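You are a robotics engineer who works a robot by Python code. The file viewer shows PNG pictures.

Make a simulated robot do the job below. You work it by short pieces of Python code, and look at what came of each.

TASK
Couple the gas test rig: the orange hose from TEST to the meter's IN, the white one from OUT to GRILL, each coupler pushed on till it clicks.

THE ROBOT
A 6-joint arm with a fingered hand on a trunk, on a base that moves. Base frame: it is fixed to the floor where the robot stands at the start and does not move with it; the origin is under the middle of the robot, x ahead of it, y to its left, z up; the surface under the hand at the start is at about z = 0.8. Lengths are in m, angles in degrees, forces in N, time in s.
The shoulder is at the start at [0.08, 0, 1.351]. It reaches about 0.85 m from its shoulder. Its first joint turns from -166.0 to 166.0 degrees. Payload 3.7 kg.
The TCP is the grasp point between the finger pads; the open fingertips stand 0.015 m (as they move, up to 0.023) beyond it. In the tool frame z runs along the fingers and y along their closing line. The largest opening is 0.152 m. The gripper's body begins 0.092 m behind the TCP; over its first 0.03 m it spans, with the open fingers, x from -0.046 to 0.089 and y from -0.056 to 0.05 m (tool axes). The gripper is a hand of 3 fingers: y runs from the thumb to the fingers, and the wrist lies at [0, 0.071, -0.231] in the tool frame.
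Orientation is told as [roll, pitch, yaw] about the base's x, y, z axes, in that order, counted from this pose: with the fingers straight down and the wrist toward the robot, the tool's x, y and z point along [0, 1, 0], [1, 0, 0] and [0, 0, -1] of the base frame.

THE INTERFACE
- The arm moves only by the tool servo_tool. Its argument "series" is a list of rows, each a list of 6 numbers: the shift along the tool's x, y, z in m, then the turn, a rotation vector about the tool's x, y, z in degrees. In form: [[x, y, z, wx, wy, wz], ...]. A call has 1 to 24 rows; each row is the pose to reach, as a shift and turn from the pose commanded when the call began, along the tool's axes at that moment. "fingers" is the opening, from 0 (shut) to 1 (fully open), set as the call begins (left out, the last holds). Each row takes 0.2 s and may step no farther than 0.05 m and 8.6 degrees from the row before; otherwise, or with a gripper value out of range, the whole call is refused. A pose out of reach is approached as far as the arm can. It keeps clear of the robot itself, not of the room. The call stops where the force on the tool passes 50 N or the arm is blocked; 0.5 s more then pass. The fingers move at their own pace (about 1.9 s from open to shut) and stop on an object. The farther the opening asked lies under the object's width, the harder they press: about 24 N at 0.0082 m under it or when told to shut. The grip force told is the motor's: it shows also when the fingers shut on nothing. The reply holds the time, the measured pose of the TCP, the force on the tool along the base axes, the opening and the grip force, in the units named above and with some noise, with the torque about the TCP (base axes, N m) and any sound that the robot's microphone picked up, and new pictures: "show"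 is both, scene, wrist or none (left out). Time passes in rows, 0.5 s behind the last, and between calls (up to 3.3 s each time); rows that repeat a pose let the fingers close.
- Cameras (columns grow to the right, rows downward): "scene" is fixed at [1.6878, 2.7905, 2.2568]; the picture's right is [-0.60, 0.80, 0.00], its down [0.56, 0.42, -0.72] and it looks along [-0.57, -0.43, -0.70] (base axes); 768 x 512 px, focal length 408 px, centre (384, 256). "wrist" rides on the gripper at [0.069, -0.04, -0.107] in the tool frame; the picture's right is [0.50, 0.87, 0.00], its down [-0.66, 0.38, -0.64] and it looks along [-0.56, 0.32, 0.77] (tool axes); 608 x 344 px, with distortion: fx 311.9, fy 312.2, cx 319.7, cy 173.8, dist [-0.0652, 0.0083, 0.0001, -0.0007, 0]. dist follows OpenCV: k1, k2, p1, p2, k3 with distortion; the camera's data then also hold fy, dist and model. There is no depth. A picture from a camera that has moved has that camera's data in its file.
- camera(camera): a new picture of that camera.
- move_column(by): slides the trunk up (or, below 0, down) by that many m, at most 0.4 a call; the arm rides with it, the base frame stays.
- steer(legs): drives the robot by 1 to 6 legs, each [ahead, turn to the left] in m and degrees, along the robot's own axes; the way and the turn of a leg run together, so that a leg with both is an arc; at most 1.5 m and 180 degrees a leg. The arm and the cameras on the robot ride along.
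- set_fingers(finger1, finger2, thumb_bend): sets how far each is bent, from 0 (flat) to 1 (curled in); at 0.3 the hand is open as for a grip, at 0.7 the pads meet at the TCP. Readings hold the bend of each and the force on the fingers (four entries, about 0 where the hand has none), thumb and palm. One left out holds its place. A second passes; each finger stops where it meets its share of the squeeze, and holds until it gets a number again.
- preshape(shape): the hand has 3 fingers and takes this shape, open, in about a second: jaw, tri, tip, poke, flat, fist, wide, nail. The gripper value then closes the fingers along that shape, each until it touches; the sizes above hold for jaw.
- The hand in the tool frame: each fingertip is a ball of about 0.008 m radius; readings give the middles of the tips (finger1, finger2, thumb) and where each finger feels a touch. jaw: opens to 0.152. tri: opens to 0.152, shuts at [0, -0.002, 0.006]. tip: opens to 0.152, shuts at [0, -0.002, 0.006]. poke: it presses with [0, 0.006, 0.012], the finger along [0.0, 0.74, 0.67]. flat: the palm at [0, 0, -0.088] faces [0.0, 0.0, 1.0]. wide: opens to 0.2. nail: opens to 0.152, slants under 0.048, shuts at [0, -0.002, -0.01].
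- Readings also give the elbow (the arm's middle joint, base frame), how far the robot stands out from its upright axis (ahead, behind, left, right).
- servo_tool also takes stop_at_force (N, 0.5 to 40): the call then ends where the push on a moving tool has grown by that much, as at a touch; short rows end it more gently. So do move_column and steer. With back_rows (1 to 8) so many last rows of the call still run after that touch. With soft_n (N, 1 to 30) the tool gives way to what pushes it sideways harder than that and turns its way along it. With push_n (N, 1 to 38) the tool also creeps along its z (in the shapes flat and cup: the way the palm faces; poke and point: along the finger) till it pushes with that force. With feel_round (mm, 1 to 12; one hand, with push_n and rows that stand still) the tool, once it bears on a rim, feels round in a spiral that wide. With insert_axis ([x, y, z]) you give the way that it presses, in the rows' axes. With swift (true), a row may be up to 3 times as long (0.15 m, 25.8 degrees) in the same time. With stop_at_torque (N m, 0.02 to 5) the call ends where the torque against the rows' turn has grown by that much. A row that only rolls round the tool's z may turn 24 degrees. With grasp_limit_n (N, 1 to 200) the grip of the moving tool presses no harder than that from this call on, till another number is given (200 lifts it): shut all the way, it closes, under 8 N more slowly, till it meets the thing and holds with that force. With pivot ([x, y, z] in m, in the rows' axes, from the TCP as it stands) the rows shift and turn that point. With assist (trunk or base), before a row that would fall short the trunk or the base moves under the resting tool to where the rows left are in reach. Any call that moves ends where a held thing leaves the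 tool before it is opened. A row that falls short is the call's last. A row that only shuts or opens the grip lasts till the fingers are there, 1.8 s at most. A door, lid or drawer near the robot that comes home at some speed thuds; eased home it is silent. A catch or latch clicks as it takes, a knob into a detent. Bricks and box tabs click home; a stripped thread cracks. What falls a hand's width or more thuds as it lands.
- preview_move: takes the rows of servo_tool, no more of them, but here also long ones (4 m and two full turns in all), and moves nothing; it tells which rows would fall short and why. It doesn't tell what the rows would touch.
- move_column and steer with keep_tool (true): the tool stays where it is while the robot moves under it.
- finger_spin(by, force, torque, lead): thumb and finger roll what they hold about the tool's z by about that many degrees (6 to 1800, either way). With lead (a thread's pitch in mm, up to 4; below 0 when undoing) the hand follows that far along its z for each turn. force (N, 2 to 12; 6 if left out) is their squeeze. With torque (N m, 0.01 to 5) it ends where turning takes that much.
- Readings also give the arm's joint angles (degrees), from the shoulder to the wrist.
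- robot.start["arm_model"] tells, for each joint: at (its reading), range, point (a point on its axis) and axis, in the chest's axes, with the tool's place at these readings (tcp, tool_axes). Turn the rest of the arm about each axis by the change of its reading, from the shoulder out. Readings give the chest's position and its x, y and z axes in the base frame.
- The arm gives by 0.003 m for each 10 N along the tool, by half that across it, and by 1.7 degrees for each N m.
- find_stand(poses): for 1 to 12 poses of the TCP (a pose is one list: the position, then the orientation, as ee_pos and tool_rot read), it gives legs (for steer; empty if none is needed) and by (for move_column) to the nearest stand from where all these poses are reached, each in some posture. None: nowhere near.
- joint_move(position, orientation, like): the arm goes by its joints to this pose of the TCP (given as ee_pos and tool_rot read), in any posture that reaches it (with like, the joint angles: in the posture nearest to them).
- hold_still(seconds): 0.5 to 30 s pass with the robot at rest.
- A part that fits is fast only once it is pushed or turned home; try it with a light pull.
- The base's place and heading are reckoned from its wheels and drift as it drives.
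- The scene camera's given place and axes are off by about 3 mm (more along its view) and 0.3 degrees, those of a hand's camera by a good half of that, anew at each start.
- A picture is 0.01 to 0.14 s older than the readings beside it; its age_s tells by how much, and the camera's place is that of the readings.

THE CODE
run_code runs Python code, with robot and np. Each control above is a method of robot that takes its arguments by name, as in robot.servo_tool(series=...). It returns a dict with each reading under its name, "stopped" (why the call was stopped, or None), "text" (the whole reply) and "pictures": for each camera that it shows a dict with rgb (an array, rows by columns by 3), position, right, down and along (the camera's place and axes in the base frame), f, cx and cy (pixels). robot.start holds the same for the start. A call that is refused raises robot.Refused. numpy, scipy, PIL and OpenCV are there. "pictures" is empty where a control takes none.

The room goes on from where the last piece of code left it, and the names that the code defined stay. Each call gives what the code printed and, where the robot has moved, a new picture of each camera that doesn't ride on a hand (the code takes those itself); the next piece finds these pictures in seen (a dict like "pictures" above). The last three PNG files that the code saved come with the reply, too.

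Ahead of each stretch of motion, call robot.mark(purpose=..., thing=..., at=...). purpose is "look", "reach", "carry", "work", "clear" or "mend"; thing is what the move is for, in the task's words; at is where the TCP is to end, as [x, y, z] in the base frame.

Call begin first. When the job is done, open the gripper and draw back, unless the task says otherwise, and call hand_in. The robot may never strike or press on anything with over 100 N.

Request:
begin()

```text
The code runs in /workdir/runs/start0.
time: 0.0
ee_pos: [0.4633, -0.3828, 0.9865]
tool_rot: [0.0, 0.0, -0.1]
wrist_force: [-0.6, 0.2, 0.6]
wrist_torque: [0.01, -0.03, 0.01]
grip_width: 0.152
grasp_force: 0.0
shape: jaw
bend: [0.3, 0.3, 0.3]
finger forces: [0.1, 0.0, 0.1, 0.1, 0.0, 0.1]
fingertips: [[0.0732, 0.0424, 0.006], [-0.0721, 0.042, 0.0059], [0.0003, -0.0839, 0.0061]]
joint angles: [40.2, 71.3, 0.0, 13.9, -27.3, -115.2, -45.3]
elbow: [0.3354, -0.2165, 1.2793]
trunk travel left (down, up): [-0.711, 0.129]
robot x, y, heading: [-0.0038, -0.0016, 0.1]
stands out: [0.595, 0.268, 0.304, 0.468]
chest position: [0.0001, 0.0002, 1.3508]
chest axes: [[1.0, 0.0, 0.0], [0.0, 1.0, 0.0001], [0.0, -0.0001, 1.0]]
at 0 s; pictures: scene
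```

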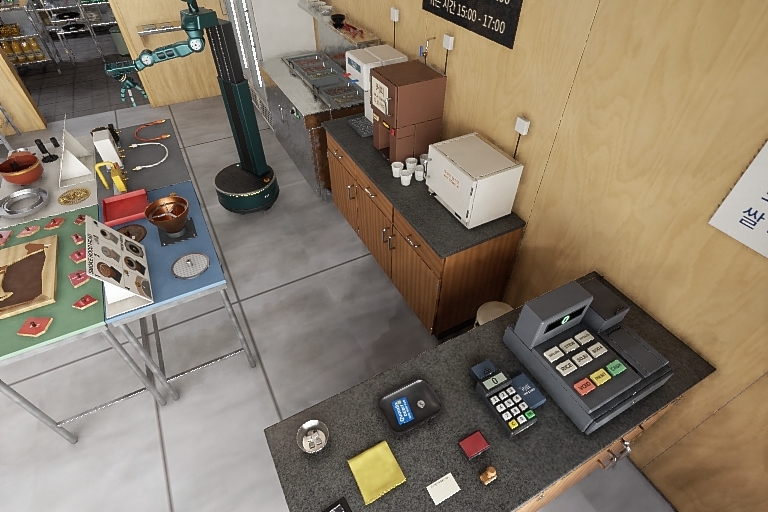

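```python
from PIL import Image
import numpy as np, json
print({k:v for k,v in robot.start.items() if k not in('pictures','text')})
s=robot.camera(camera='scene'); w=robot.camera(camera='wrist')
print(w['text'])
P=s['pictures']['scene']; W=w['pictures']['wrist']
print({k:v for k,v in P.items() if k!='rgb'}); print({k:v for k,v in W.items() if k!='rgb'})
Image.fromarray(P['rgb']).crop((40,50,240,230)).resize((1200,1080),Image.LANCZOS).save('a.png')
Image.fromarray(W['rgb']).resize((1216,688),Image.LANCZOS).save('b.png')
```

```text
{'stopped': None, 'time': 0.0, 'ee_pos': [0.4633, -0.3828, 0.9865], 'tool_rot': [0.0, 0.0, -0.1], 'wrist_force': [-0.6, 0.2, 0.6], 'wrist_torque': [0.01, -0.03, 0.01], 'grip_width': 0.152, 'grasp_force': 0.0, 'shape': 'jaw', 'bend': [0.3, 0.3, 0.3], 'finger forces': [0.1, 0.0, 0.1, 0.1, 0.0, 0.1], 'fingertips': [[0.0732, 0.0424, 0.006], [-0.0721, 0.042, 0.0059], [0.0003, -0.0839, 0.0061]], 'joint angles': [40.2, 71.3, 0.0, 13.9, -27.3, -115.2, -45.3], 'elbow': [0.3354, -0.2165, 1.2793], 'trunk travel left (down, up)': [-0.711, 0.129], 'robot x, y, heading': [-0.0038, -0.0016, 0.1], 'stands out': [0.595, 0.268, 0.304, 0.468], 'chest position': [0.0001, 0.0002, 1.3508], 'chest axes': [[1.0, 0.0, 0.0], [0.0, 1.0, 0.0001], [0.0, -0.0001, 1.0]], 'arm_model': {'at': [40.18, 71.34, 0.0, 13.87, -27.27, -115.17, -45.26], 'range': [[-164.0, 164.0], [-66.0, 124.0], [0.0, 0.0], [2.0, 147.0], [-164.0, 164.0], [-115.0, 55.0], [-172.0, 172.0]], 'point': [[0.08, 0.0002, 0.0983], [0.08, 0.0002, 0.0001], [0.1541, -0.0624, -0.0327], [0.3356, -0.2157, -0.0759], [0.3971, -0.2676, -0.1178], [0.5326, -0.382, -0.1327], [0.4876, -0.382, -0.1863]], 'axis': [[0.0, -0.0001, -1.0], [-0.6452, -0.764, 0.0001], [0.0, 0.0, 0.0], [-0.6452, -0.764, 0.0001], [0.7614, -0.6429, -0.0836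], [-0.5442, -0.7038, 0.4567], [-0.6427, -0.0002, -0.7661]], 'slides': [False, False, False, False, False, False, False], 'tcp': [0.4619, -0.3821, -0.3633], 'tool_axes': [[0.0, 1.0, -0.0002], [1.0, 0.0, 0.0001], [0.0001, -0.0002, -1.0]]}}
taken
{'position': array([1.6878, 2.7905, 2.2568]), 'right': array([-0.6021,  0.7984,  0.    ]), 'down': array([ 0.5563,  0.4195, -0.7173]), 'along': array([-0.5727, -0.4319, -0.6967]), 'f': 407.6, 'cx': 384.0, 'cy': 256.0, 'age_s': 0.093}
{'position': array([ 0.4223, -0.3149,  1.0931]), 'right': array([0.8662, 0.4997, 0.    ]), 'down': array([ 0.3827, -0.6634,  0.643 ]), 'along': array([ 0.3213, -0.557 , -0.7658]), 'f': 311.9, 'cx': 319.7, 'cy': 173.8, 'fy': 312.2, 'dist': array([-0.0652,  0.0083,  0.0001, -0.0007,  0.    ]), 'model': 'radial', 'age_s': 0.03}
at 0 s; pictures: a.png, b.png
```

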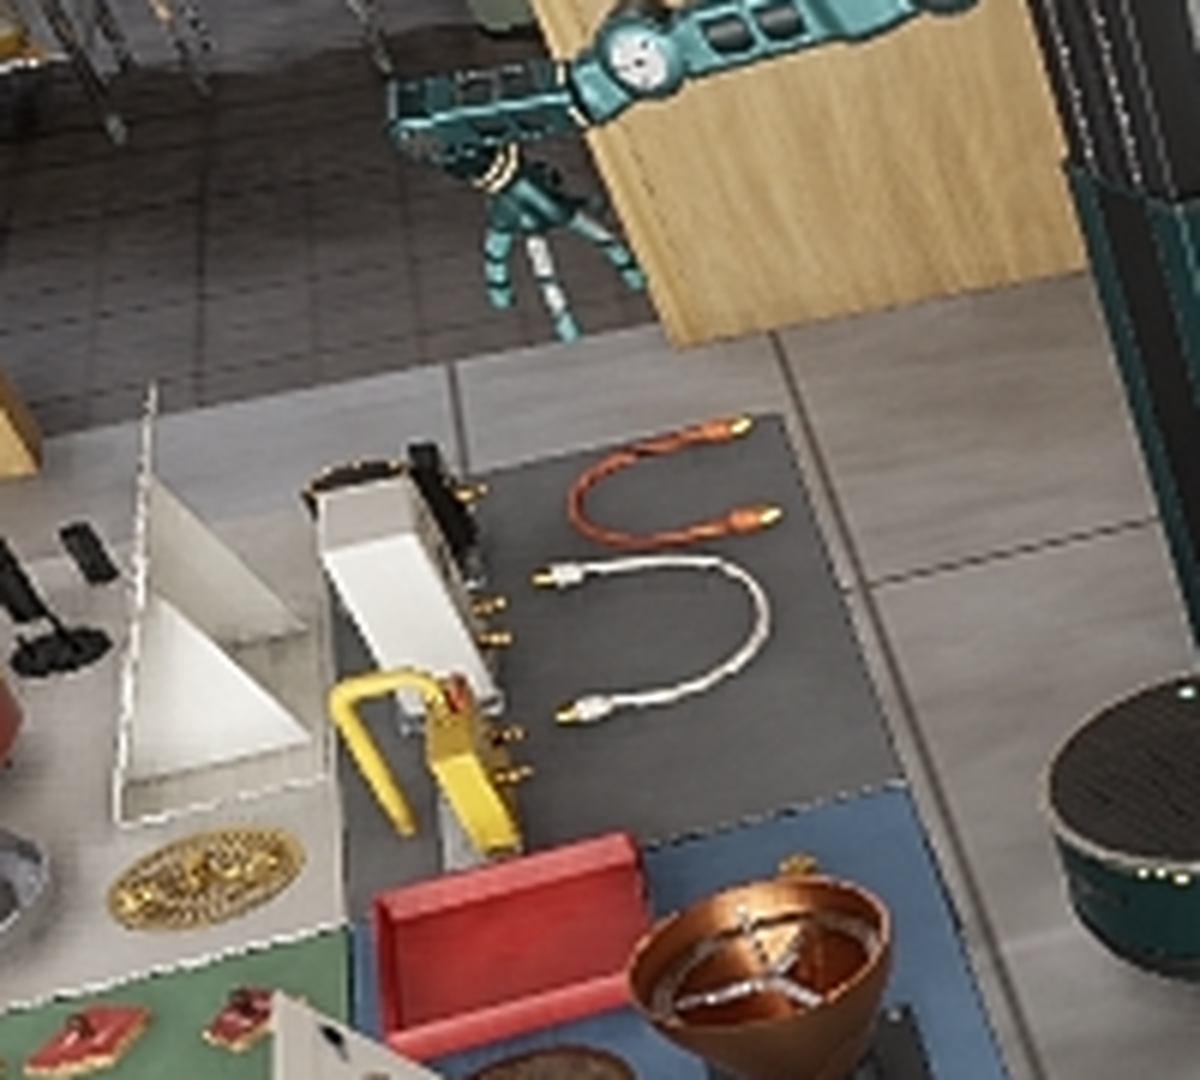

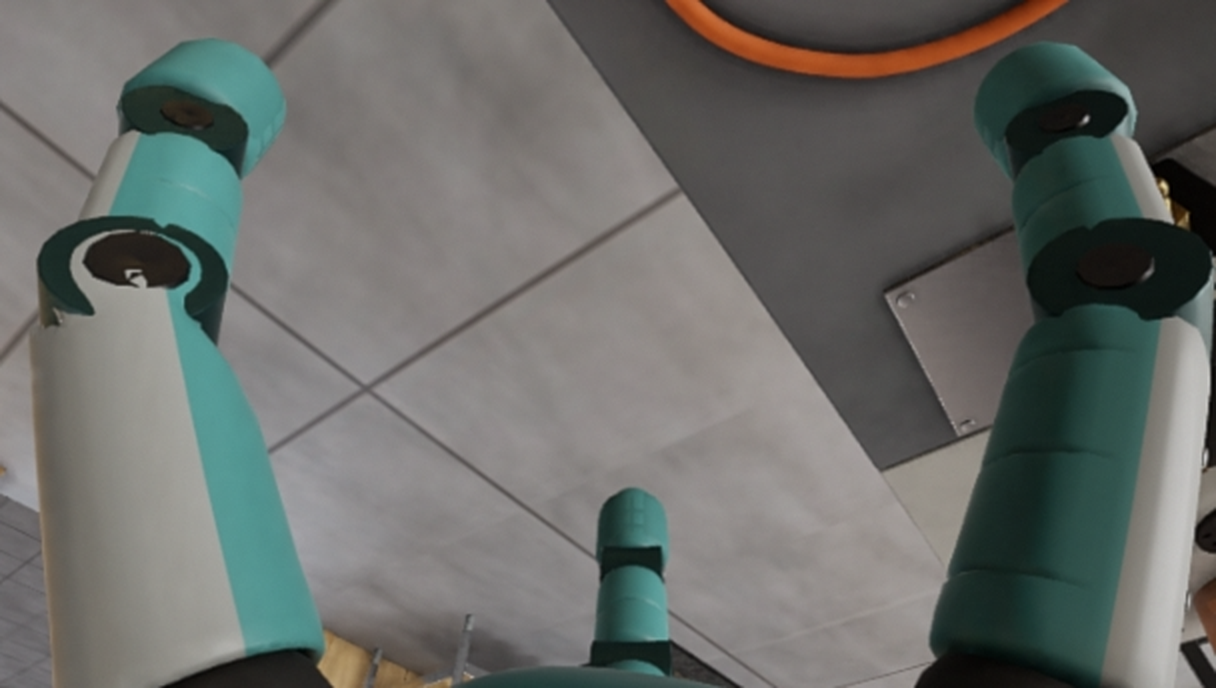

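```python
import cv2
from scipy.spatial.transform import Rotation as Rot
def ray(C,u,v):
    if 'dist' in C:
        K=np.array([[C['f'],0,C['cx']],[0,C.get('fy',C['f']),C['cy']],[0,0,1]])
        x,y=cv2.undistortPoints(np.array([[[u,v]]],float),K,np.array(C['dist']))[0,0]
    else:
        x,y=(u-C['cx'])/C['f'],(v-C['cy'])/C['f']
    d=np.array(C['along'])+x*np.array(C['right'])+y*np.array(C['down'])
    return np.array(C['position']),d/np.linalg.norm(d)
def onz(C,u,v,z):
    o,d=ray(C,u,v); return o+d*(z-o[2])/d[2]
def proj(C,p):
    q=np.array(p)-C['position']; z=q@C['along']; x=q@C['right']/z; y=q@C['down']/z
    if 'dist' in C:
        k1,k2,p1,p2,k3=C['dist']; r2=x*x+y*y; k=1+k1*r2+k2*r2*r2+k3*r2**3
        x,y=x*k+2*p1*x*y+p2*(r2+2*x*x), y*k+p1*(r2+2*y*y)+2*p2*x*y
    return np.array([C['cx']+C['f']*x, C['cy']+C.get('fy',C['f'])*y])
np.set_printoptions(precision=4,suppress=True)
def cs(x,y): return 40+x/6-0.5,50+y/6-0.5
for n,(x,y,z) in dict(or1tip=(750,423,.81),or1b=(700,433,.81),or2tip=(780,514,.81),or2b=(730,520,.81),orU=(573,500,.805),w1tip=(533,578,.81),w1b=(585,572,.81),w2tip=(557,716,.81),w2b=(612,705,.81),wU=(765,620,.805),
   tc1=(780,412,.8),tc2=(905,785,.8),tc3=(345,925,.8),p1=(487,490,.86),p2=(507,603,.86),p3=(512,638,.86),p4=(523,733,.86),p5=(533,772,.86),mbase=(500,712,.8),mbase2=(403,735,.8)).items():
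    print(n,onz(P,*cs(x,y),z))
print(onz(W,880/2,470/2,.8),onz(W,885/2,292/2,.8),onz(W,958/2,437/2,.8),onz(W,860/2,65/2,.805),onz(W,550/2,0,.8))
print(proj(P,[0.4633,-0.3828,0.9865]))
ims=[robot.camera(camera='scene')['pictures']['scene']['rgb'].astype(float) for i in range(8)]
avg=np.mean(ims,0).astype(np.uint8)
Image.fromarray(avg).crop((80,105,190,205)).resize((1320,1200),Image.BICUBIC).save('a.png')
```

```text
or1tip [ 0.3147 -0.3786  0.81  ]
or1b [ 0.3693 -0.4043  0.81  ]
or2tip [ 0.4302 -0.1279  0.81  ]
or2b [ 0.4755 -0.1629  0.81  ]
orU [ 0.5596 -0.3748  0.805 ]
w1tip [ 0.694  -0.2194  0.81  ]
w1b [ 0.6496 -0.1839  0.81  ]
w2tip [0.8359 0.0887 0.81  ]
w2b [0.7878 0.1156 0.81  ]
wU [0.5804 0.0762 0.805 ]
tc1 [ 0.2636 -0.3978  0.8   ]
tc2 [0.6799 0.492  0.8   ]
tc3 [1.1573 0.2655 0.8   ]
p1 [ 0.651  -0.3608  0.86  ]
p2 [ 0.7752 -0.0851  0.86  ]
p3 [ 0.8113 -0.0079  0.86  ]
p4 [0.904 0.185 0.86 ]
p5 [0.936  0.2631 0.86  ]
mbase [0.8634 0.0123 0.8   ]
mbase2 [ 0.9508 -0.0271  0.8   ]
[ 0.7603 -0.5415  0.8   ] [ 0.6471 -0.421   0.8   ] [ 0.7836 -0.4866  0.8   ] [ 0.5463 -0.3336  0.805 ] [ 0.4163 -0.3803  0.8   ]
[136.3813 104.1992]
at 0 s; pictures: a.png
```

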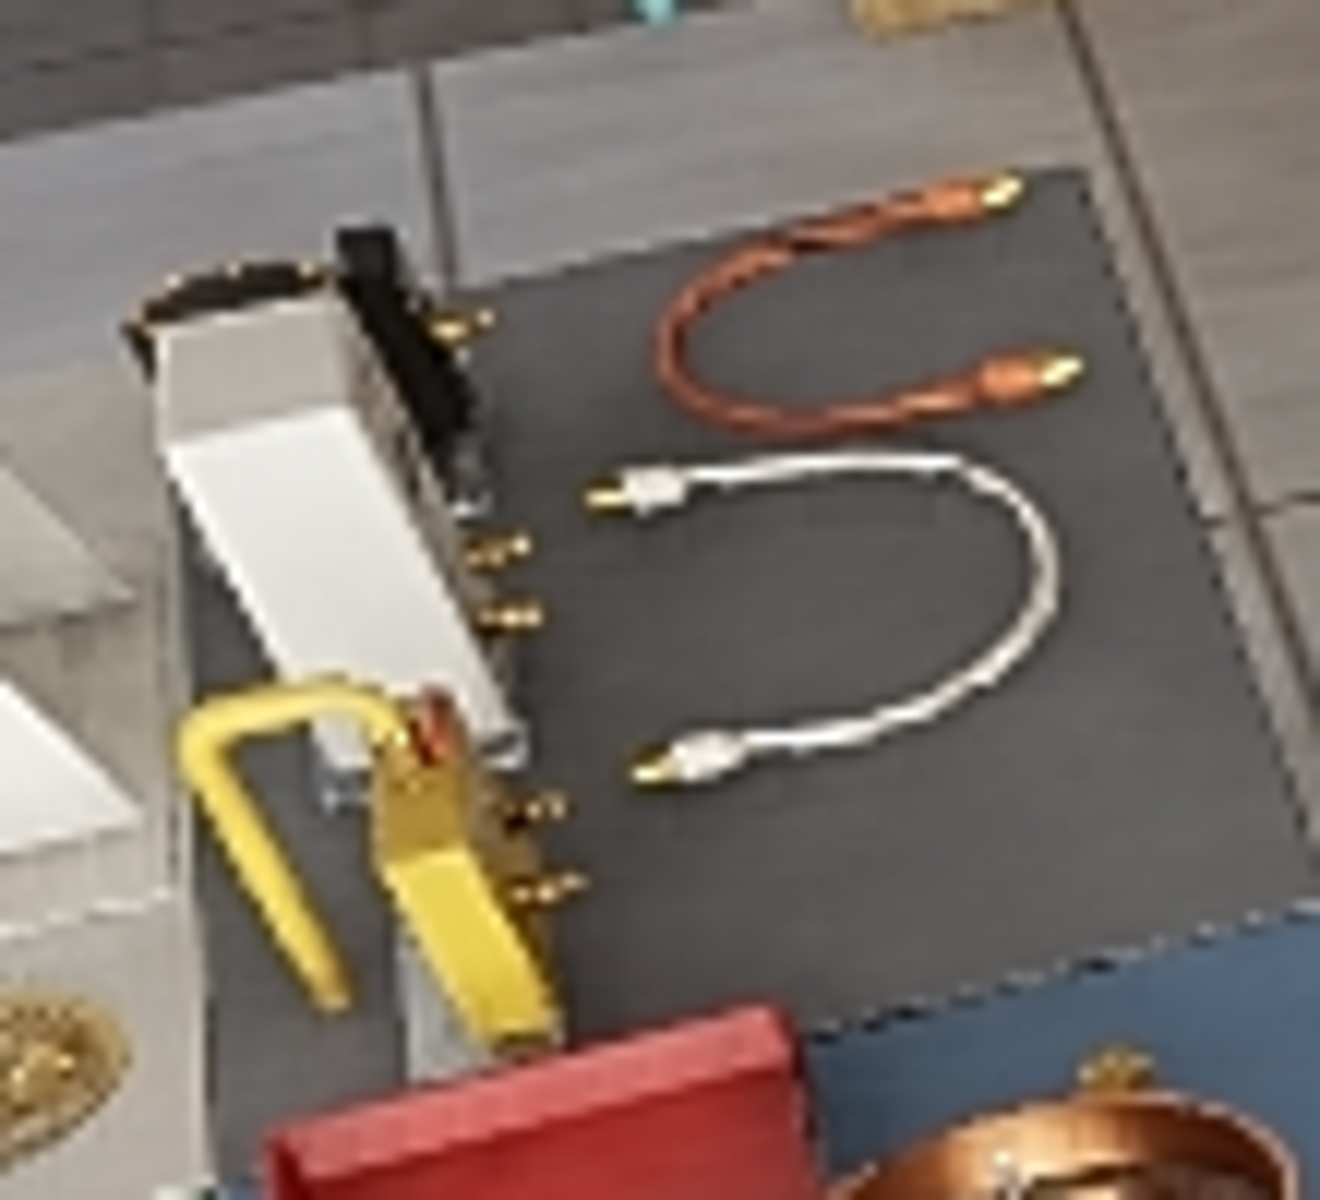

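```python
from scipy.optimize import least_squares
AM=robot.start['arm_model']
q0=np.array(AM['at']); RG=np.array(AM['range']); PT=np.array(AM['point']); AX=np.array(AM['axis'])
T0=np.array(AM['tcp']); R0=np.array(AM['tool_axes']).T
IDX=[0,1,3,4,5,6]
RB=np.array([[0,1,0],[1,0,0],[0,0,-1.]]).T
def rpy2R(r): return Rot.from_euler('xyz',r,degrees=True).as_matrix()@RB
def R2rpy(R): return Rot.from_matrix(R@RB.T).as_euler('xyz',degrees=True)
def fk(q,full=False):
    R=np.eye(3); t=np.zeros(3); pts=[]
    for i in IDX:
        pts.append(R@PT[i]+t)
        Ri=Rot.from_rotvec(AX[i]/np.linalg.norm(AX[i])*np.radians(q[i]-q0[i])).as_matrix()
        t=t+R@(PT[i]-Ri@PT[i]); R=R@Ri
    if full: return R@T0+t,R@R0,pts
    return R@T0+t,R@R0
def ik(p,R,base=(0,0,0,1.351),seed=None):
    Rz=Rot.from_euler('z',base[2],degrees=True).as_matrix()
    pc=Rz.T@(np.array(p)-[base[0],base[1],base[3]]); Rc=Rz.T@R
    seed=np.array(q0 if seed is None else seed,float)
    def f(x):
        q=np.zeros(7); q[IDX]=x; a,B=fk(q)
        return np.r_[(a-pc)*1000,Rot.from_matrix(B@Rc.T).as_rotvec()*200]
    lo,hi=RG[IDX,0]-0.3,RG[IDX,1]+0.3
    r=least_squares(f,np.clip(seed[IDX],lo+.01,hi-.01),bounds=(lo,hi),max_nfev=60)
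    q=np.zeros(7); q[IDX]=r.x
    return q,np.linalg.norm(r.fun)
print(fk(q0)[0],R2rpy(fk(q0)[1]))
for q in ([0,90,0,0,0,0,0],[0,0,0,0,0,0,0],[0,45,0,30,0,-60,0],[0,45,0,30,0,-60,90]):
    a,B,pts=fk(np.array(q,float),True); print(q,a,B.T.round(2).tolist(),np.array(pts).round(3).tolist())
# reach table with fingers down
for dz in (0.3,0.4,0.5,0.6):
  for r in (0.3,0.4,0.5,0.6):
    out=[]
    for yaw in (0,30,60,90,120,150,180):
        best=None
        for sd in ([0,60,0,20,0,-100,yaw*.9],[0,60,0,20,60,-60,yaw*.5],[0,60,0,20,0,-100,-yaw*.9],[0,60,0,20,150,30,0]):
            q,e=ik([0.08+r,0,1.351-dz],rpy2R([0,0,yaw]),seed=sd)
            if e<1: best=q;break
        out.append('-' if best is None else str(best[IDX].round().astype(int).tolist()).replace(' ',''))
    print(dz,r,' '.join(out))
```

```text
[ 0.4619 -0.3821 -0.3633] [-0.0115 -0.0057  0.    ]
[0, 90, 0, 0, 0, 0, 0] [0.9051 0.0002 0.0941] [[-0.0, 1.0, -0.0], [-0.64, 0.0, 0.77], [0.77, 0.0, 0.64]] [[0.08, 0.0, 0.098], [0.08, 0.0, 0.0], [0.421, 0.0, 0.035], [0.505, 0.0, 0.0], [0.683, 0.0, 0.0], [0.753, 0.0, 0.0]]
[0, 0, 0, 0, 0, 0, 0] [ 0.174   0.0001 -0.825 ] [[-0.0, 1.0, -0.0], [0.77, 0.0, 0.64], [0.64, -0.0, -0.77]] [[0.08, 0.0, 0.098], [0.08, 0.0, 0.0], [0.115, 0.0, -0.341], [0.08, 0.0, -0.425], [0.08, 0.0, -0.603], [0.08, 0.0, -0.673]]
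[0, 45, 0, 30, 0, -60, 0] [ 0.7381  0.0001 -0.5083] [[-0.0, 1.0, -0.0], [0.57, 0.0, 0.82], [0.82, -0.0, -0.57]] [[0.08, 0.0, 0.098], [0.08, 0.0, 0.0], [0.346, 0.0, -0.216], [0.418, 0.0, -0.272], [0.59, 0.0, -0.318], [0.608, 0.0, -0.386]]
[0, 45, 0, 30, 0, -60, 90] [ 0.6472 -0.0939 -0.5326] [[0.97, 0.0, 0.26], [-0.17, -0.77, 0.62], [0.2, -0.64, -0.74]] [[0.08, 0.0, 0.098], [0.08, 0.0, 0.0], [0.346, 0.0, -0.216], [0.418, 0.0, -0.272], [0.59, 0.0, -0.318], [0.608, 0.0, -0.386]]
0.3 0.3 - - - - - - -
0.3 0.4 - - - - - - -
0.3 0.5 - - - - [-7,43,92,-40,-111,-135] [-5,39,100,-22,-103,-157] -
0.3 0.6 - - - [-7,78,13,-40,-95,-85] [-6,60,53,-36,-93,-123] [-4,54,67,-21,-86,-151] -
0.4 0.3 - - - - [-13,5,131,-43,-115,-134] [-8,1,137,-24,-103,-155] -
0.4 0.4 - - - - [-9,19,110,-39,-109,-131] [-6,15,117,-22,-98,-154] -
0.4 0.5 - - - [-8,41,71,-43,-112,-99] [-7,34,84,-37,-98,-125] [-5,30,92,-21,-88,-151] -
0.4 0.6 - - - - [-6,57,39,-37,-79,-112] [-4,48,56,-22,-71,-145] -
0.5 0.3 - - - - [-13,-3,117,-38,-98,-118] [-8,-8,122,-24,-81,-145] -
0.5 0.4 - - - [-10,19,87,-42,-109,-93] [-10,13,97,-37,-93,-118] [-6,8,103,-23,-78,-146] -
0.5 0.5 - - [-7,51,28,-32,-103,-54] [-8,39,53,-40,-97,-85] [-7,31,68,-37,-83,-113] [-5,25,78,-23,-70,-144] -
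0.5 0.6 - - - - - [-4,63,2,142,36,59] -
0.6 0.3 - - [-10,8,82,-33,-114,-57] [-13,2,89,-39,-99,-81] [-13,-4,96,-39,-81,-104] [-8,-9,101,-27,-61,-135] -
0.6 0.4 [0,38,33,0,-111,0] [-4,34,39,-17,-110,-26] [-8,28,52,-32,-104,-53] [-10,20,64,-39,-92,-79] [-10,13,75,-38,-75,-105] [-6,7,82,-26,-59,-137] -
0.6 0.5 - - - - [-7,37,35,-42,-62,-95] [-5,28,51,-29,-48,-132] -
0.6 0.6 - - - - - - -
at 0 s; pictures: none, as the robot has not moved
```

```python
Image.fromarray(avg).crop((90,0,330,240)).resize((1200,1200),Image.BICUBIC).save('a.png')
Image.fromarray(avg).crop((0,180,300,460)).resize((1200,1120),Image.BICUBIC).save('b.png')
def c2(x,y): return 80+x/12-0.5,105+y/12-0.5
pts=dict(or1tip=(1020,186,.012),or1b=(915,205,.012),or2tip=(1082,368,.012),or2b=(975,382,.012),orU=(665,350,.006),w1tip=(587,498,.012),w1b=(690,485,.012),w2tip=(630,773,.012),w2b=(745,745,.012),wU=(1048,580,.006),
   tc1=(1085,167,0),tc2=(1319,880,0),tcb=(205,1180,0),p1=(493,317,.06),p2=(530,545,.06),p3=(540,615,.06),p4=(565,803,.06),p5=(585,882,.06),mbase=(525,765,0),mbase2=(330,808,0))
for zt in (0.8,0.835):
    a=onz(P,*c2(1085,167),zt); b=onz(P,*cs(905,785),zt); d=(b-a)/np.linalg.norm(b-a); U=np.array([d[1],-d[0],0]); V=d
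    print(zt,np.degrees(np.arctan2(U[1],U[0])))
    for n,(x,y,z) in pts.items():
        p=onz(P,*c2(x,y),z+zt); print('  ',n,round(p@U,3),round(p@V,3))
```

```text
0.8 -25.205096544244583
   or1tip 0.446 -0.204
   or1b 0.509 -0.207
   or2tip 0.442 0.072
   or2b 0.502 0.061
   orU 0.667 -0.085
   w1tip 0.72 0.104
   w1b 0.666 0.116
   w2tip 0.72 0.44
   w2b 0.662 0.439
   wU 0.494 0.318
   tc1 0.406 -0.242
   tc2 0.406 0.702
   tcb 0.936 0.723
   p1 0.743 -0.054
   p2 0.74 0.251
   p3 0.739 0.336
   p4 0.739 0.549
   p5 0.735 0.634
   mbase 0.774 0.381
   mbase2 0.87 0.379
0.835 -25.20509654424458
   or1tip 0.443 -0.12
   or1b 0.505 -0.123
   or2tip 0.44 0.149
   or2b 0.498 0.138
   orU 0.659 -0.004
   w1tip 0.711 0.18
   w1b 0.658 0.192
   w2tip 0.711 0.508
   w2b 0.654 0.507
   wU 0.49 0.388
   tc1 0.404 -0.158
   tc2 0.405 0.763
   tcb 0.922 0.783
   p1 0.733 0.029
   p2 0.73 0.326
   p3 0.729 0.409
   p4 0.729 0.616
   p5 0.725 0.7
   mbase 0.763 0.45
   mbase2 0.857 0.448
at 0 s; pictures: a.png, b.png
```

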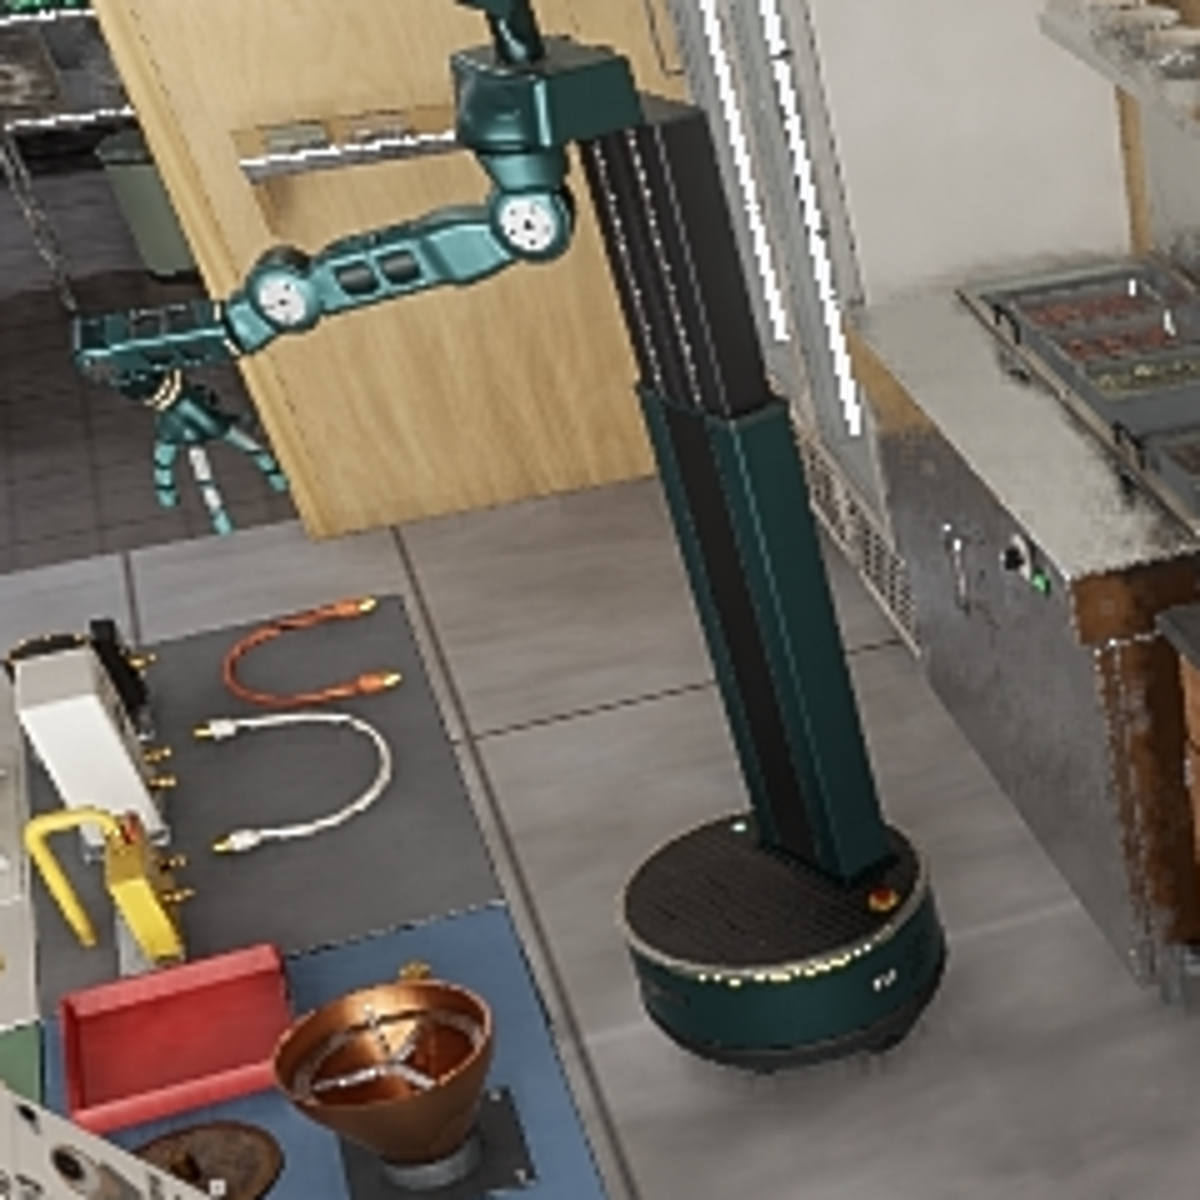

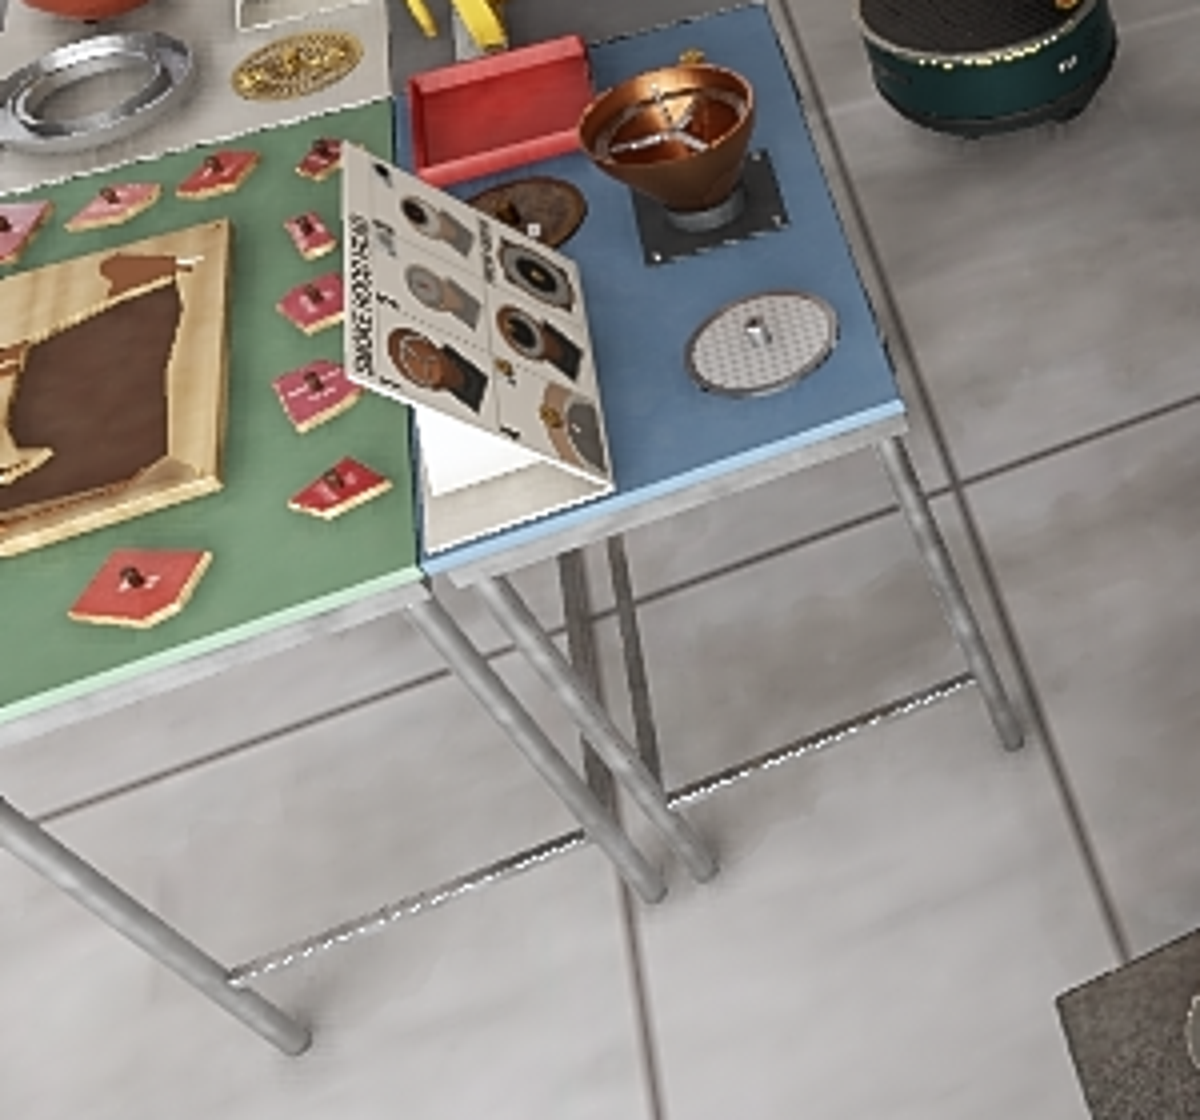

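```python
TH=-25.2
RT=Rot.from_euler('z',TH,degrees=True).as_matrix()
def t2w(p): return RT@np.array(p,float)
def w2t(p): return RT.T@np.array(p,float)
def Rt(yaw,roll=0,tilt=0):
    # yaw in table frame; roll about tool x; tilt>0: fingers lean toward tool -x
    return rpy2R([0,0,yaw+TH])@Rot.from_euler('x',roll,degrees=True).as_matrix()@Rot.from_euler('y',-tilt,degrees=True).as_matrix()
def baset(u,v,h,z): 
    p=t2w([u,v,0]); return (p[0],p[1],h+TH,z)
def margin(q): return np.min(np.minimum(q[IDX]-RG[IDX,0],RG[IDX,1]-q[IDX]))
import time
t=time.time()
for sz in (1.30,1.38,1.46):
  print('shoulder z',sz)
  for su in (0.10,0.15,0.20,0.25):
    row=[]
    for dv in (-0.3,-0.2,-0.1,0,0.1,0.2,0.3,0.4):
        okr=[]
        for roll in (-20,0,20):
            ok=True; sd=[0,40,0,50,-40,-95,-90]
            for uu in (0.72,0.62):
                q,e=ik(t2w([uu,0,0.895]),Rt(90,roll),baset(su-0.08,dv,0,sz),sd); sd=q
                if e>0.5: ok=False;break
            okr.append('x' if ok else '.')
        row.append(''.join(okr))
    print(su,row)
print(time.time()-t, RT.T@Rt(90,20)[:,2])
```

```text
shoulder z 1.3
0.1 ['...', '...', '...', '...', '...', '...', '...', '...']
0.15 ['...', '...', '...', '.x.', 'xx.', '...', '...', '...']
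0.2 ['...', '...', '...', '...', '.xx', 'xxx', '.xx', '...']
0.25 ['...', '...', '...', '...', '..x', 'xxx', 'xxx', '.xx']
shoulder z 1.38
0.1 ['...', '...', '...', '...', '...', '...', '...', '...']
0.15 ['...', '...', '...', '...', '...', '...', '...', '...']
0.2 ['...', 'x..', 'xx.', 'xx.', 'xxx', '.xx', '...', '...']
0.25 ['...', '...', '...', 'xxx', 'xxx', 'xxx', '.xx', '...']
shoulder z 1.46
0.1 ['...', '...', '...', '...', '...', '...', '...', '...']
0.15 ['...', '...', '...', '...', '...', '...', '...', '...']
0.2 ['...', '...', '...', '...', '...', '...', '...', '...']
0.25 ['...', 'x..', 'xx.', 'xx.', 'xxx', '.xx', '...', '...']
27.975415468215942 [-0.     -0.342  -0.9397]
at 0 s; pictures: none, as the robot has not moved
```

```python
ims=[robot.camera(camera='scene')['pictures']['scene']['rgb'].astype(float) for i in range(6)]
avg=np.mean(ims,0).astype(np.uint8)
from PIL import ImageDraw
im=Image.fromarray(avg).crop((190,260,290,380)).resize((1000,1200),Image.BICUBIC)
foot=onz(P,1015/4-.5,180+745/4-.5,0); print(w2t(foot), w2t(onz(P,708/4-.5,180+878/4-.5,0)))
d=ImageDraw.Draw(im)
for z in (0.0,0.1,0.2,0.3,0.5,0.75):
    p=proj(P,foot+[0,0,z]); x,y=(p[0]+.5-190)*10,(p[1]+.5-260)*10; d.ellipse((x-3,y-3,x+3,y+3),fill='red'); d.text((x+8,y),str(z),fill='red')
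for v in np.arange(0.1,1.0,0.1):
    p=proj(P,foot+[0,0,0.2]+t2w([0,-v,0])); x,y=(p[0]+.5-190)*10,(p[1]+.5-260)*10; d.ellipse((x-2,y-2,x+2,y+2),fill='blue')
im.save('a.png')
for z in (0.8,0.82,0.84): print(w2t(onz(P,903/4-.5,180+402/4-.5,z)))
```

```text
[0.4327 1.6758 0.    ] [0.8864 1.6833 0.    ]
[0.397  1.7061 0.8   ]
[0.3962 1.7272 0.82  ]
[0.3954 1.7483 0.84  ]
at 0 s; pictures: a.png
```

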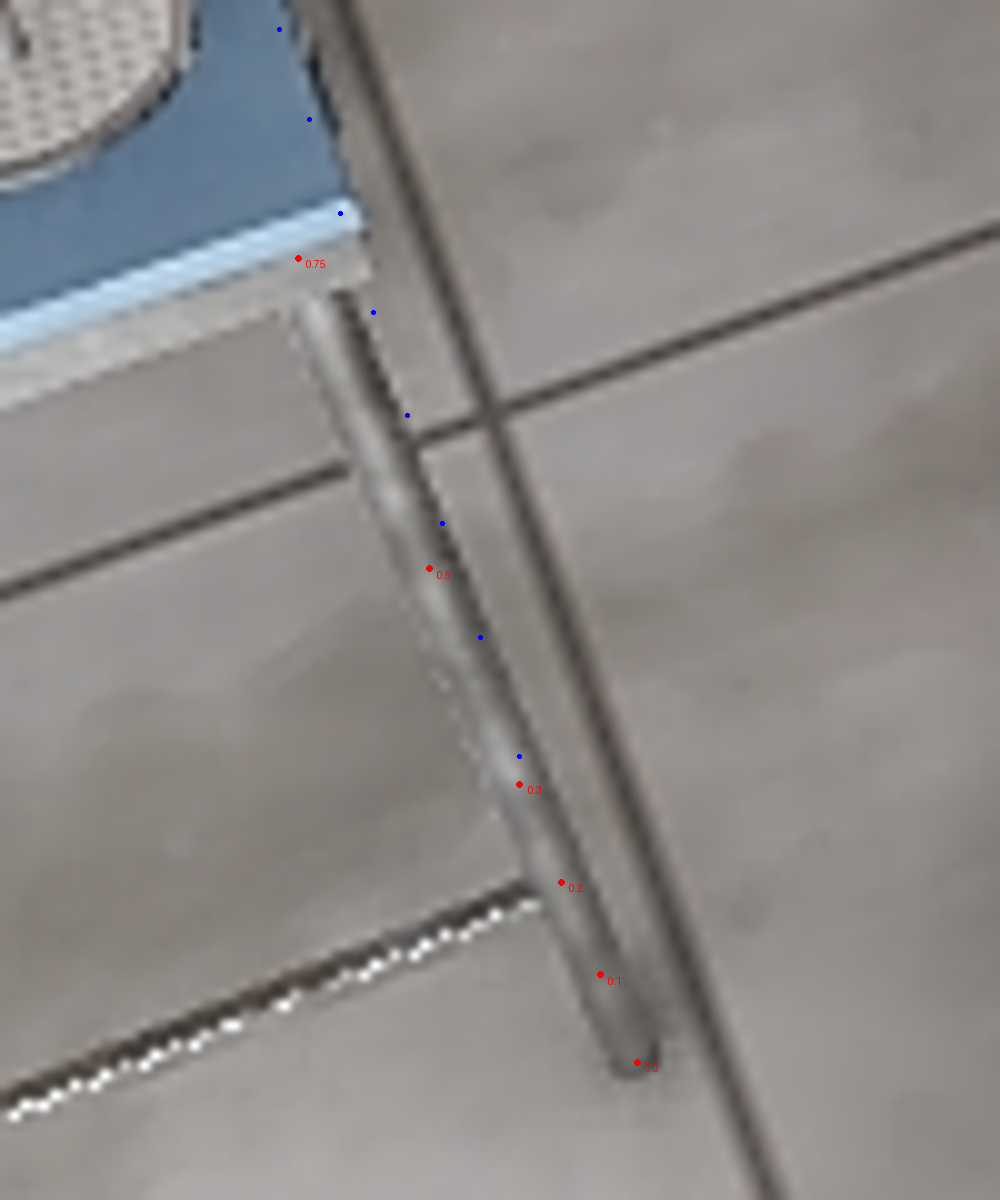

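```python
LOG=[]; PICS=[]
def show(r,keys=('time','stopped','ee_pos','tool_rot','wrist_force','wrist_torque','grip_width','grasp_force','joint angles','robot x, y, heading','chest position')):
    global ST
    ST=r; LOG.append(r)
    print({k:r.get(k) for k in keys}); print('  table frame',w2t(r['ee_pos']))
    extra=[l for l in r['text'].split('\n') if not any(l.startswith(k) for k in r.keys())]
    if extra: print('  ',extra)
    for k in r:
        if 'sound' in k or 'heard' in k: print(k,r[k])
def snap(name=None,n=3,scale=2):
    rs=[robot.camera(camera='wrist')['pictures']['wrist'] for i in range(n)]
    C=dict(rs[-1]); C['rgb']=np.mean([x['rgb'].astype(float) for x in rs],0).round().astype(np.uint8)
    for k in('position','right','down','along'): C[k]=np.mean([x[k] for x in rs],0)
    C['st']={k:v for k,v in ST.items() if k not in('pictures','text')}
    PICS.append(C); print('pic',len(PICS)-1,'cam',w2t(C['position']))
    if name: Image.fromarray(C['rgb']).resize((608*scale,344*scale),Image.BICUBIC).save(name)
    return C
robot.mark(purpose='reach',thing='orange hose',at=t2w([0.47,0.145,0.85]).tolist())
show(robot.move_column(by=0.10))
show(robot.steer(legs=[[0,51.5]]))
C=snap('a.png')
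Image.fromarray(C['rgb'][::-1,::-1]).resize((1824,1032),Image.BICUBIC).save('a.png')
```

```text
{'time': 1.5, 'stopped': None, 'ee_pos': [0.4614, -0.3819, 1.0872], 'tool_rot': [0.0, 0.0, -0.1], 'wrist_force': [0.3, 0.0, 0.3], 'wrist_torque': [-0.02, -0.04, -0.01], 'grip_width': 0.152, 'grasp_force': 0.0, 'joint angles': [40.2, 71.4, 0.0, 13.7, -27.3, -115.1, -45.2], 'robot x, y, heading': [-0.0038, -0.0016, 0.1], 'chest position': [-0.0005, 0.0006, 1.4513]}
  table frame [ 0.5801 -0.1491  1.0872]
{'time': 4.4, 'stopped': None, 'ee_pos': [0.5885, 0.1187, 1.0879], 'tool_rot': [0.0, 0.0, 51.0], 'wrist_force': [-0.1, -0.6, -0.9], 'wrist_torque': [0.01, -0.03, 0.01], 'grip_width': 0.152, 'grasp_force': 0.1, 'joint angles': [40.2, 71.4, 0.0, 14.1, -27.3, -115.4, -45.4], 'robot x, y, heading': [0.0014, -0.0026, 51.0], 'chest position': [0.0006, -0.0006, 1.4499]}
  table frame [0.482  0.358  1.0879]
pic 0 cam [0.4061 0.3358 1.194 ]
at 4 s; pictures: scene, a.png
```

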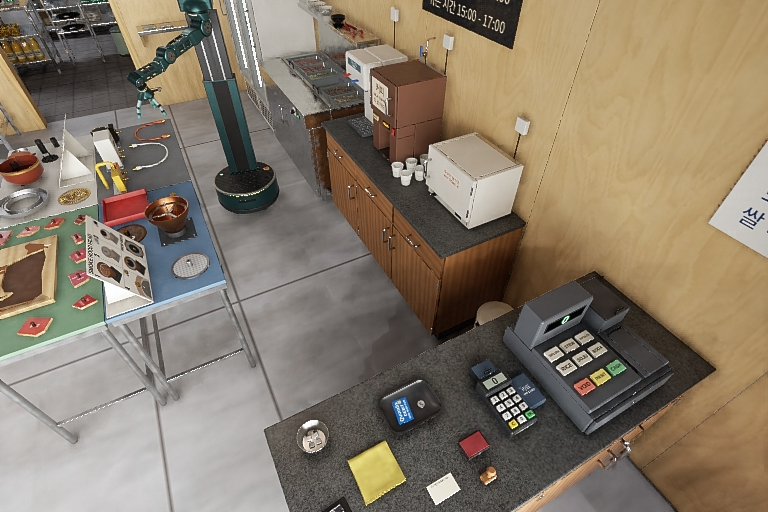

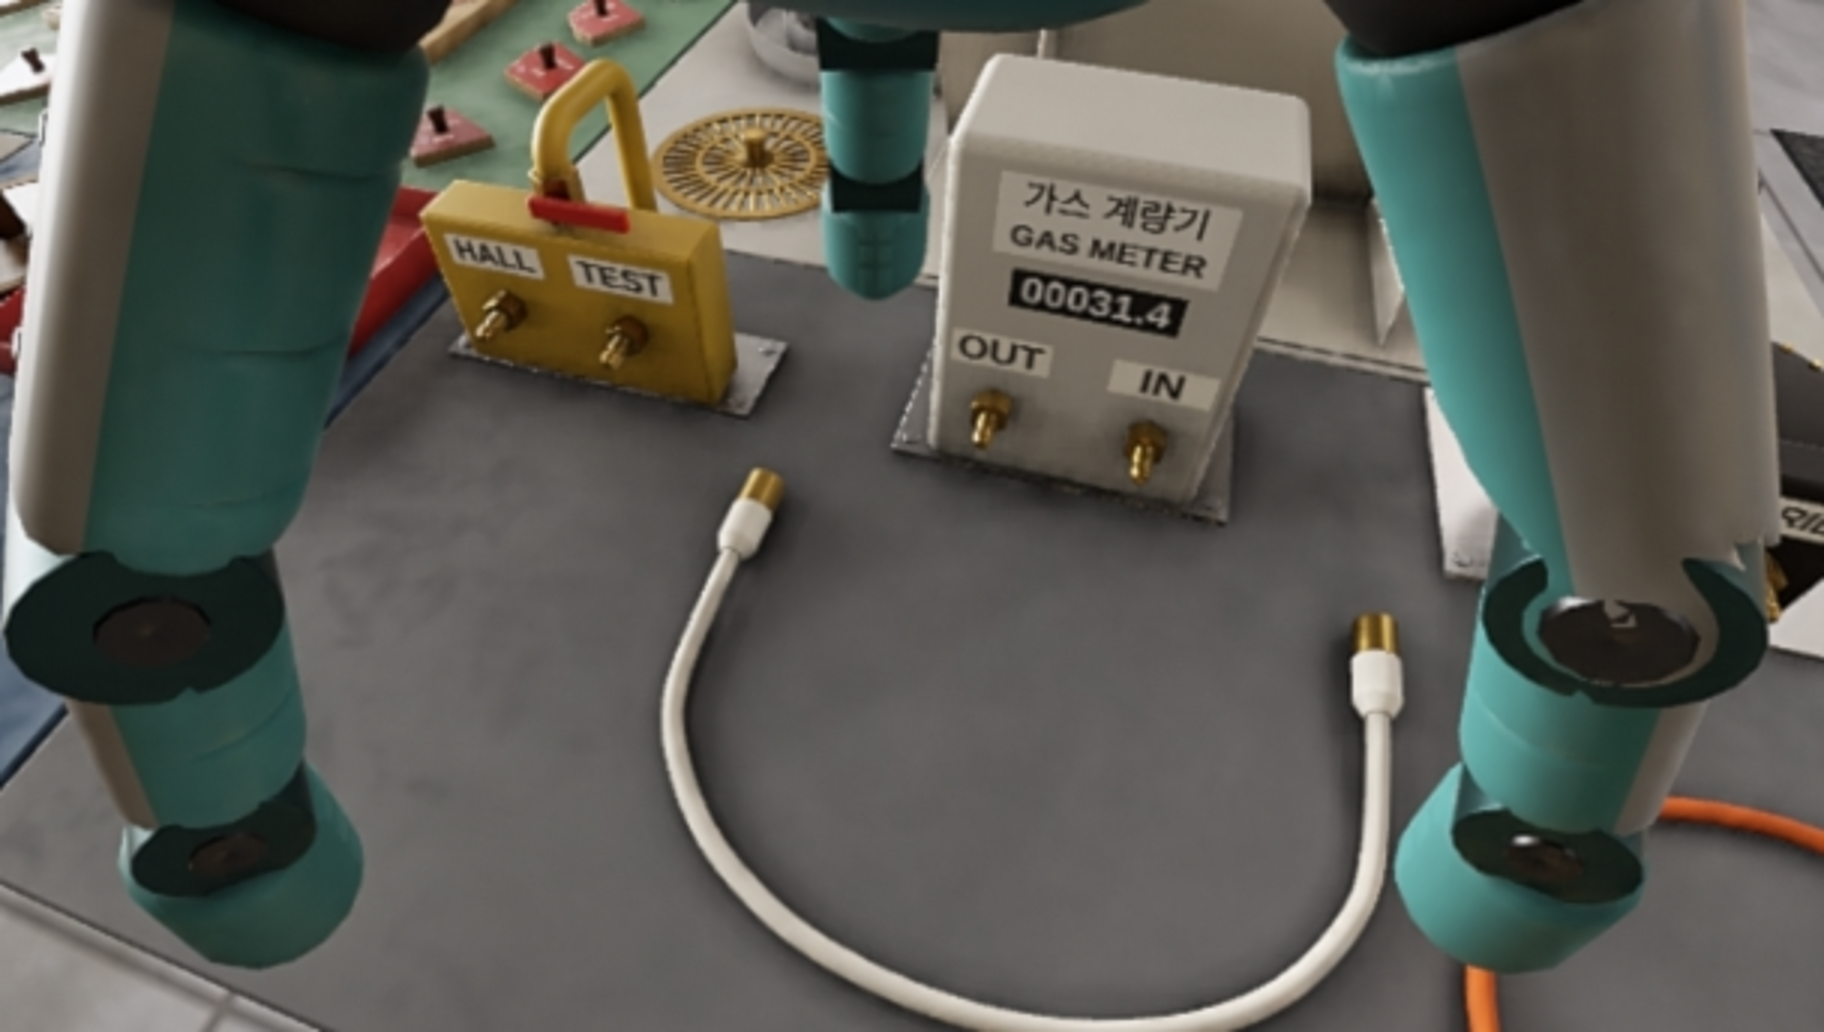

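```python
show(robot.steer(legs=[[0.14,0]]))
C=snap()
def up(C,name,box=None,s=3,grid=False):
    im=Image.fromarray(C['rgb'][::-1,::-1])
    if box is None: box=(0,0,608,344)
    im=im.crop(box); im=im.resize((im.width*s,im.height*s),Image.BICUBIC); im.save(name); return im
def px(x,y,s=3,box=(0,0)):  # from turned enlarged picture to raw pixel
    return 607-(box[0]+x/s-0.5),343-(box[1]+y/s-0.5)
up(C,'a.png');
```

```text
{'time': 6.2, 'stopped': None, 'ee_pos': [0.6764, 0.2284, 1.0857], 'tool_rot': [0.0, 0.1, 51.0], 'wrist_force': [-0.1, 0.1, -0.4], 'wrist_torque': [-0.04, 0.03, 0.0], 'grip_width': 0.152, 'grasp_force': 0.1, 'joint angles': [40.2, 71.4, 0.0, 14.1, -27.3, -115.4, -45.4], 'robot x, y, heading': [0.084, 0.1036, 51.0], 'chest position': [0.0869, 0.1101, 1.4501]}
  table frame [0.5148 0.4947 1.0857]
pic 1 cam [0.4376 0.4712 1.1933]
at 6 s; pictures: scene, a.png
```

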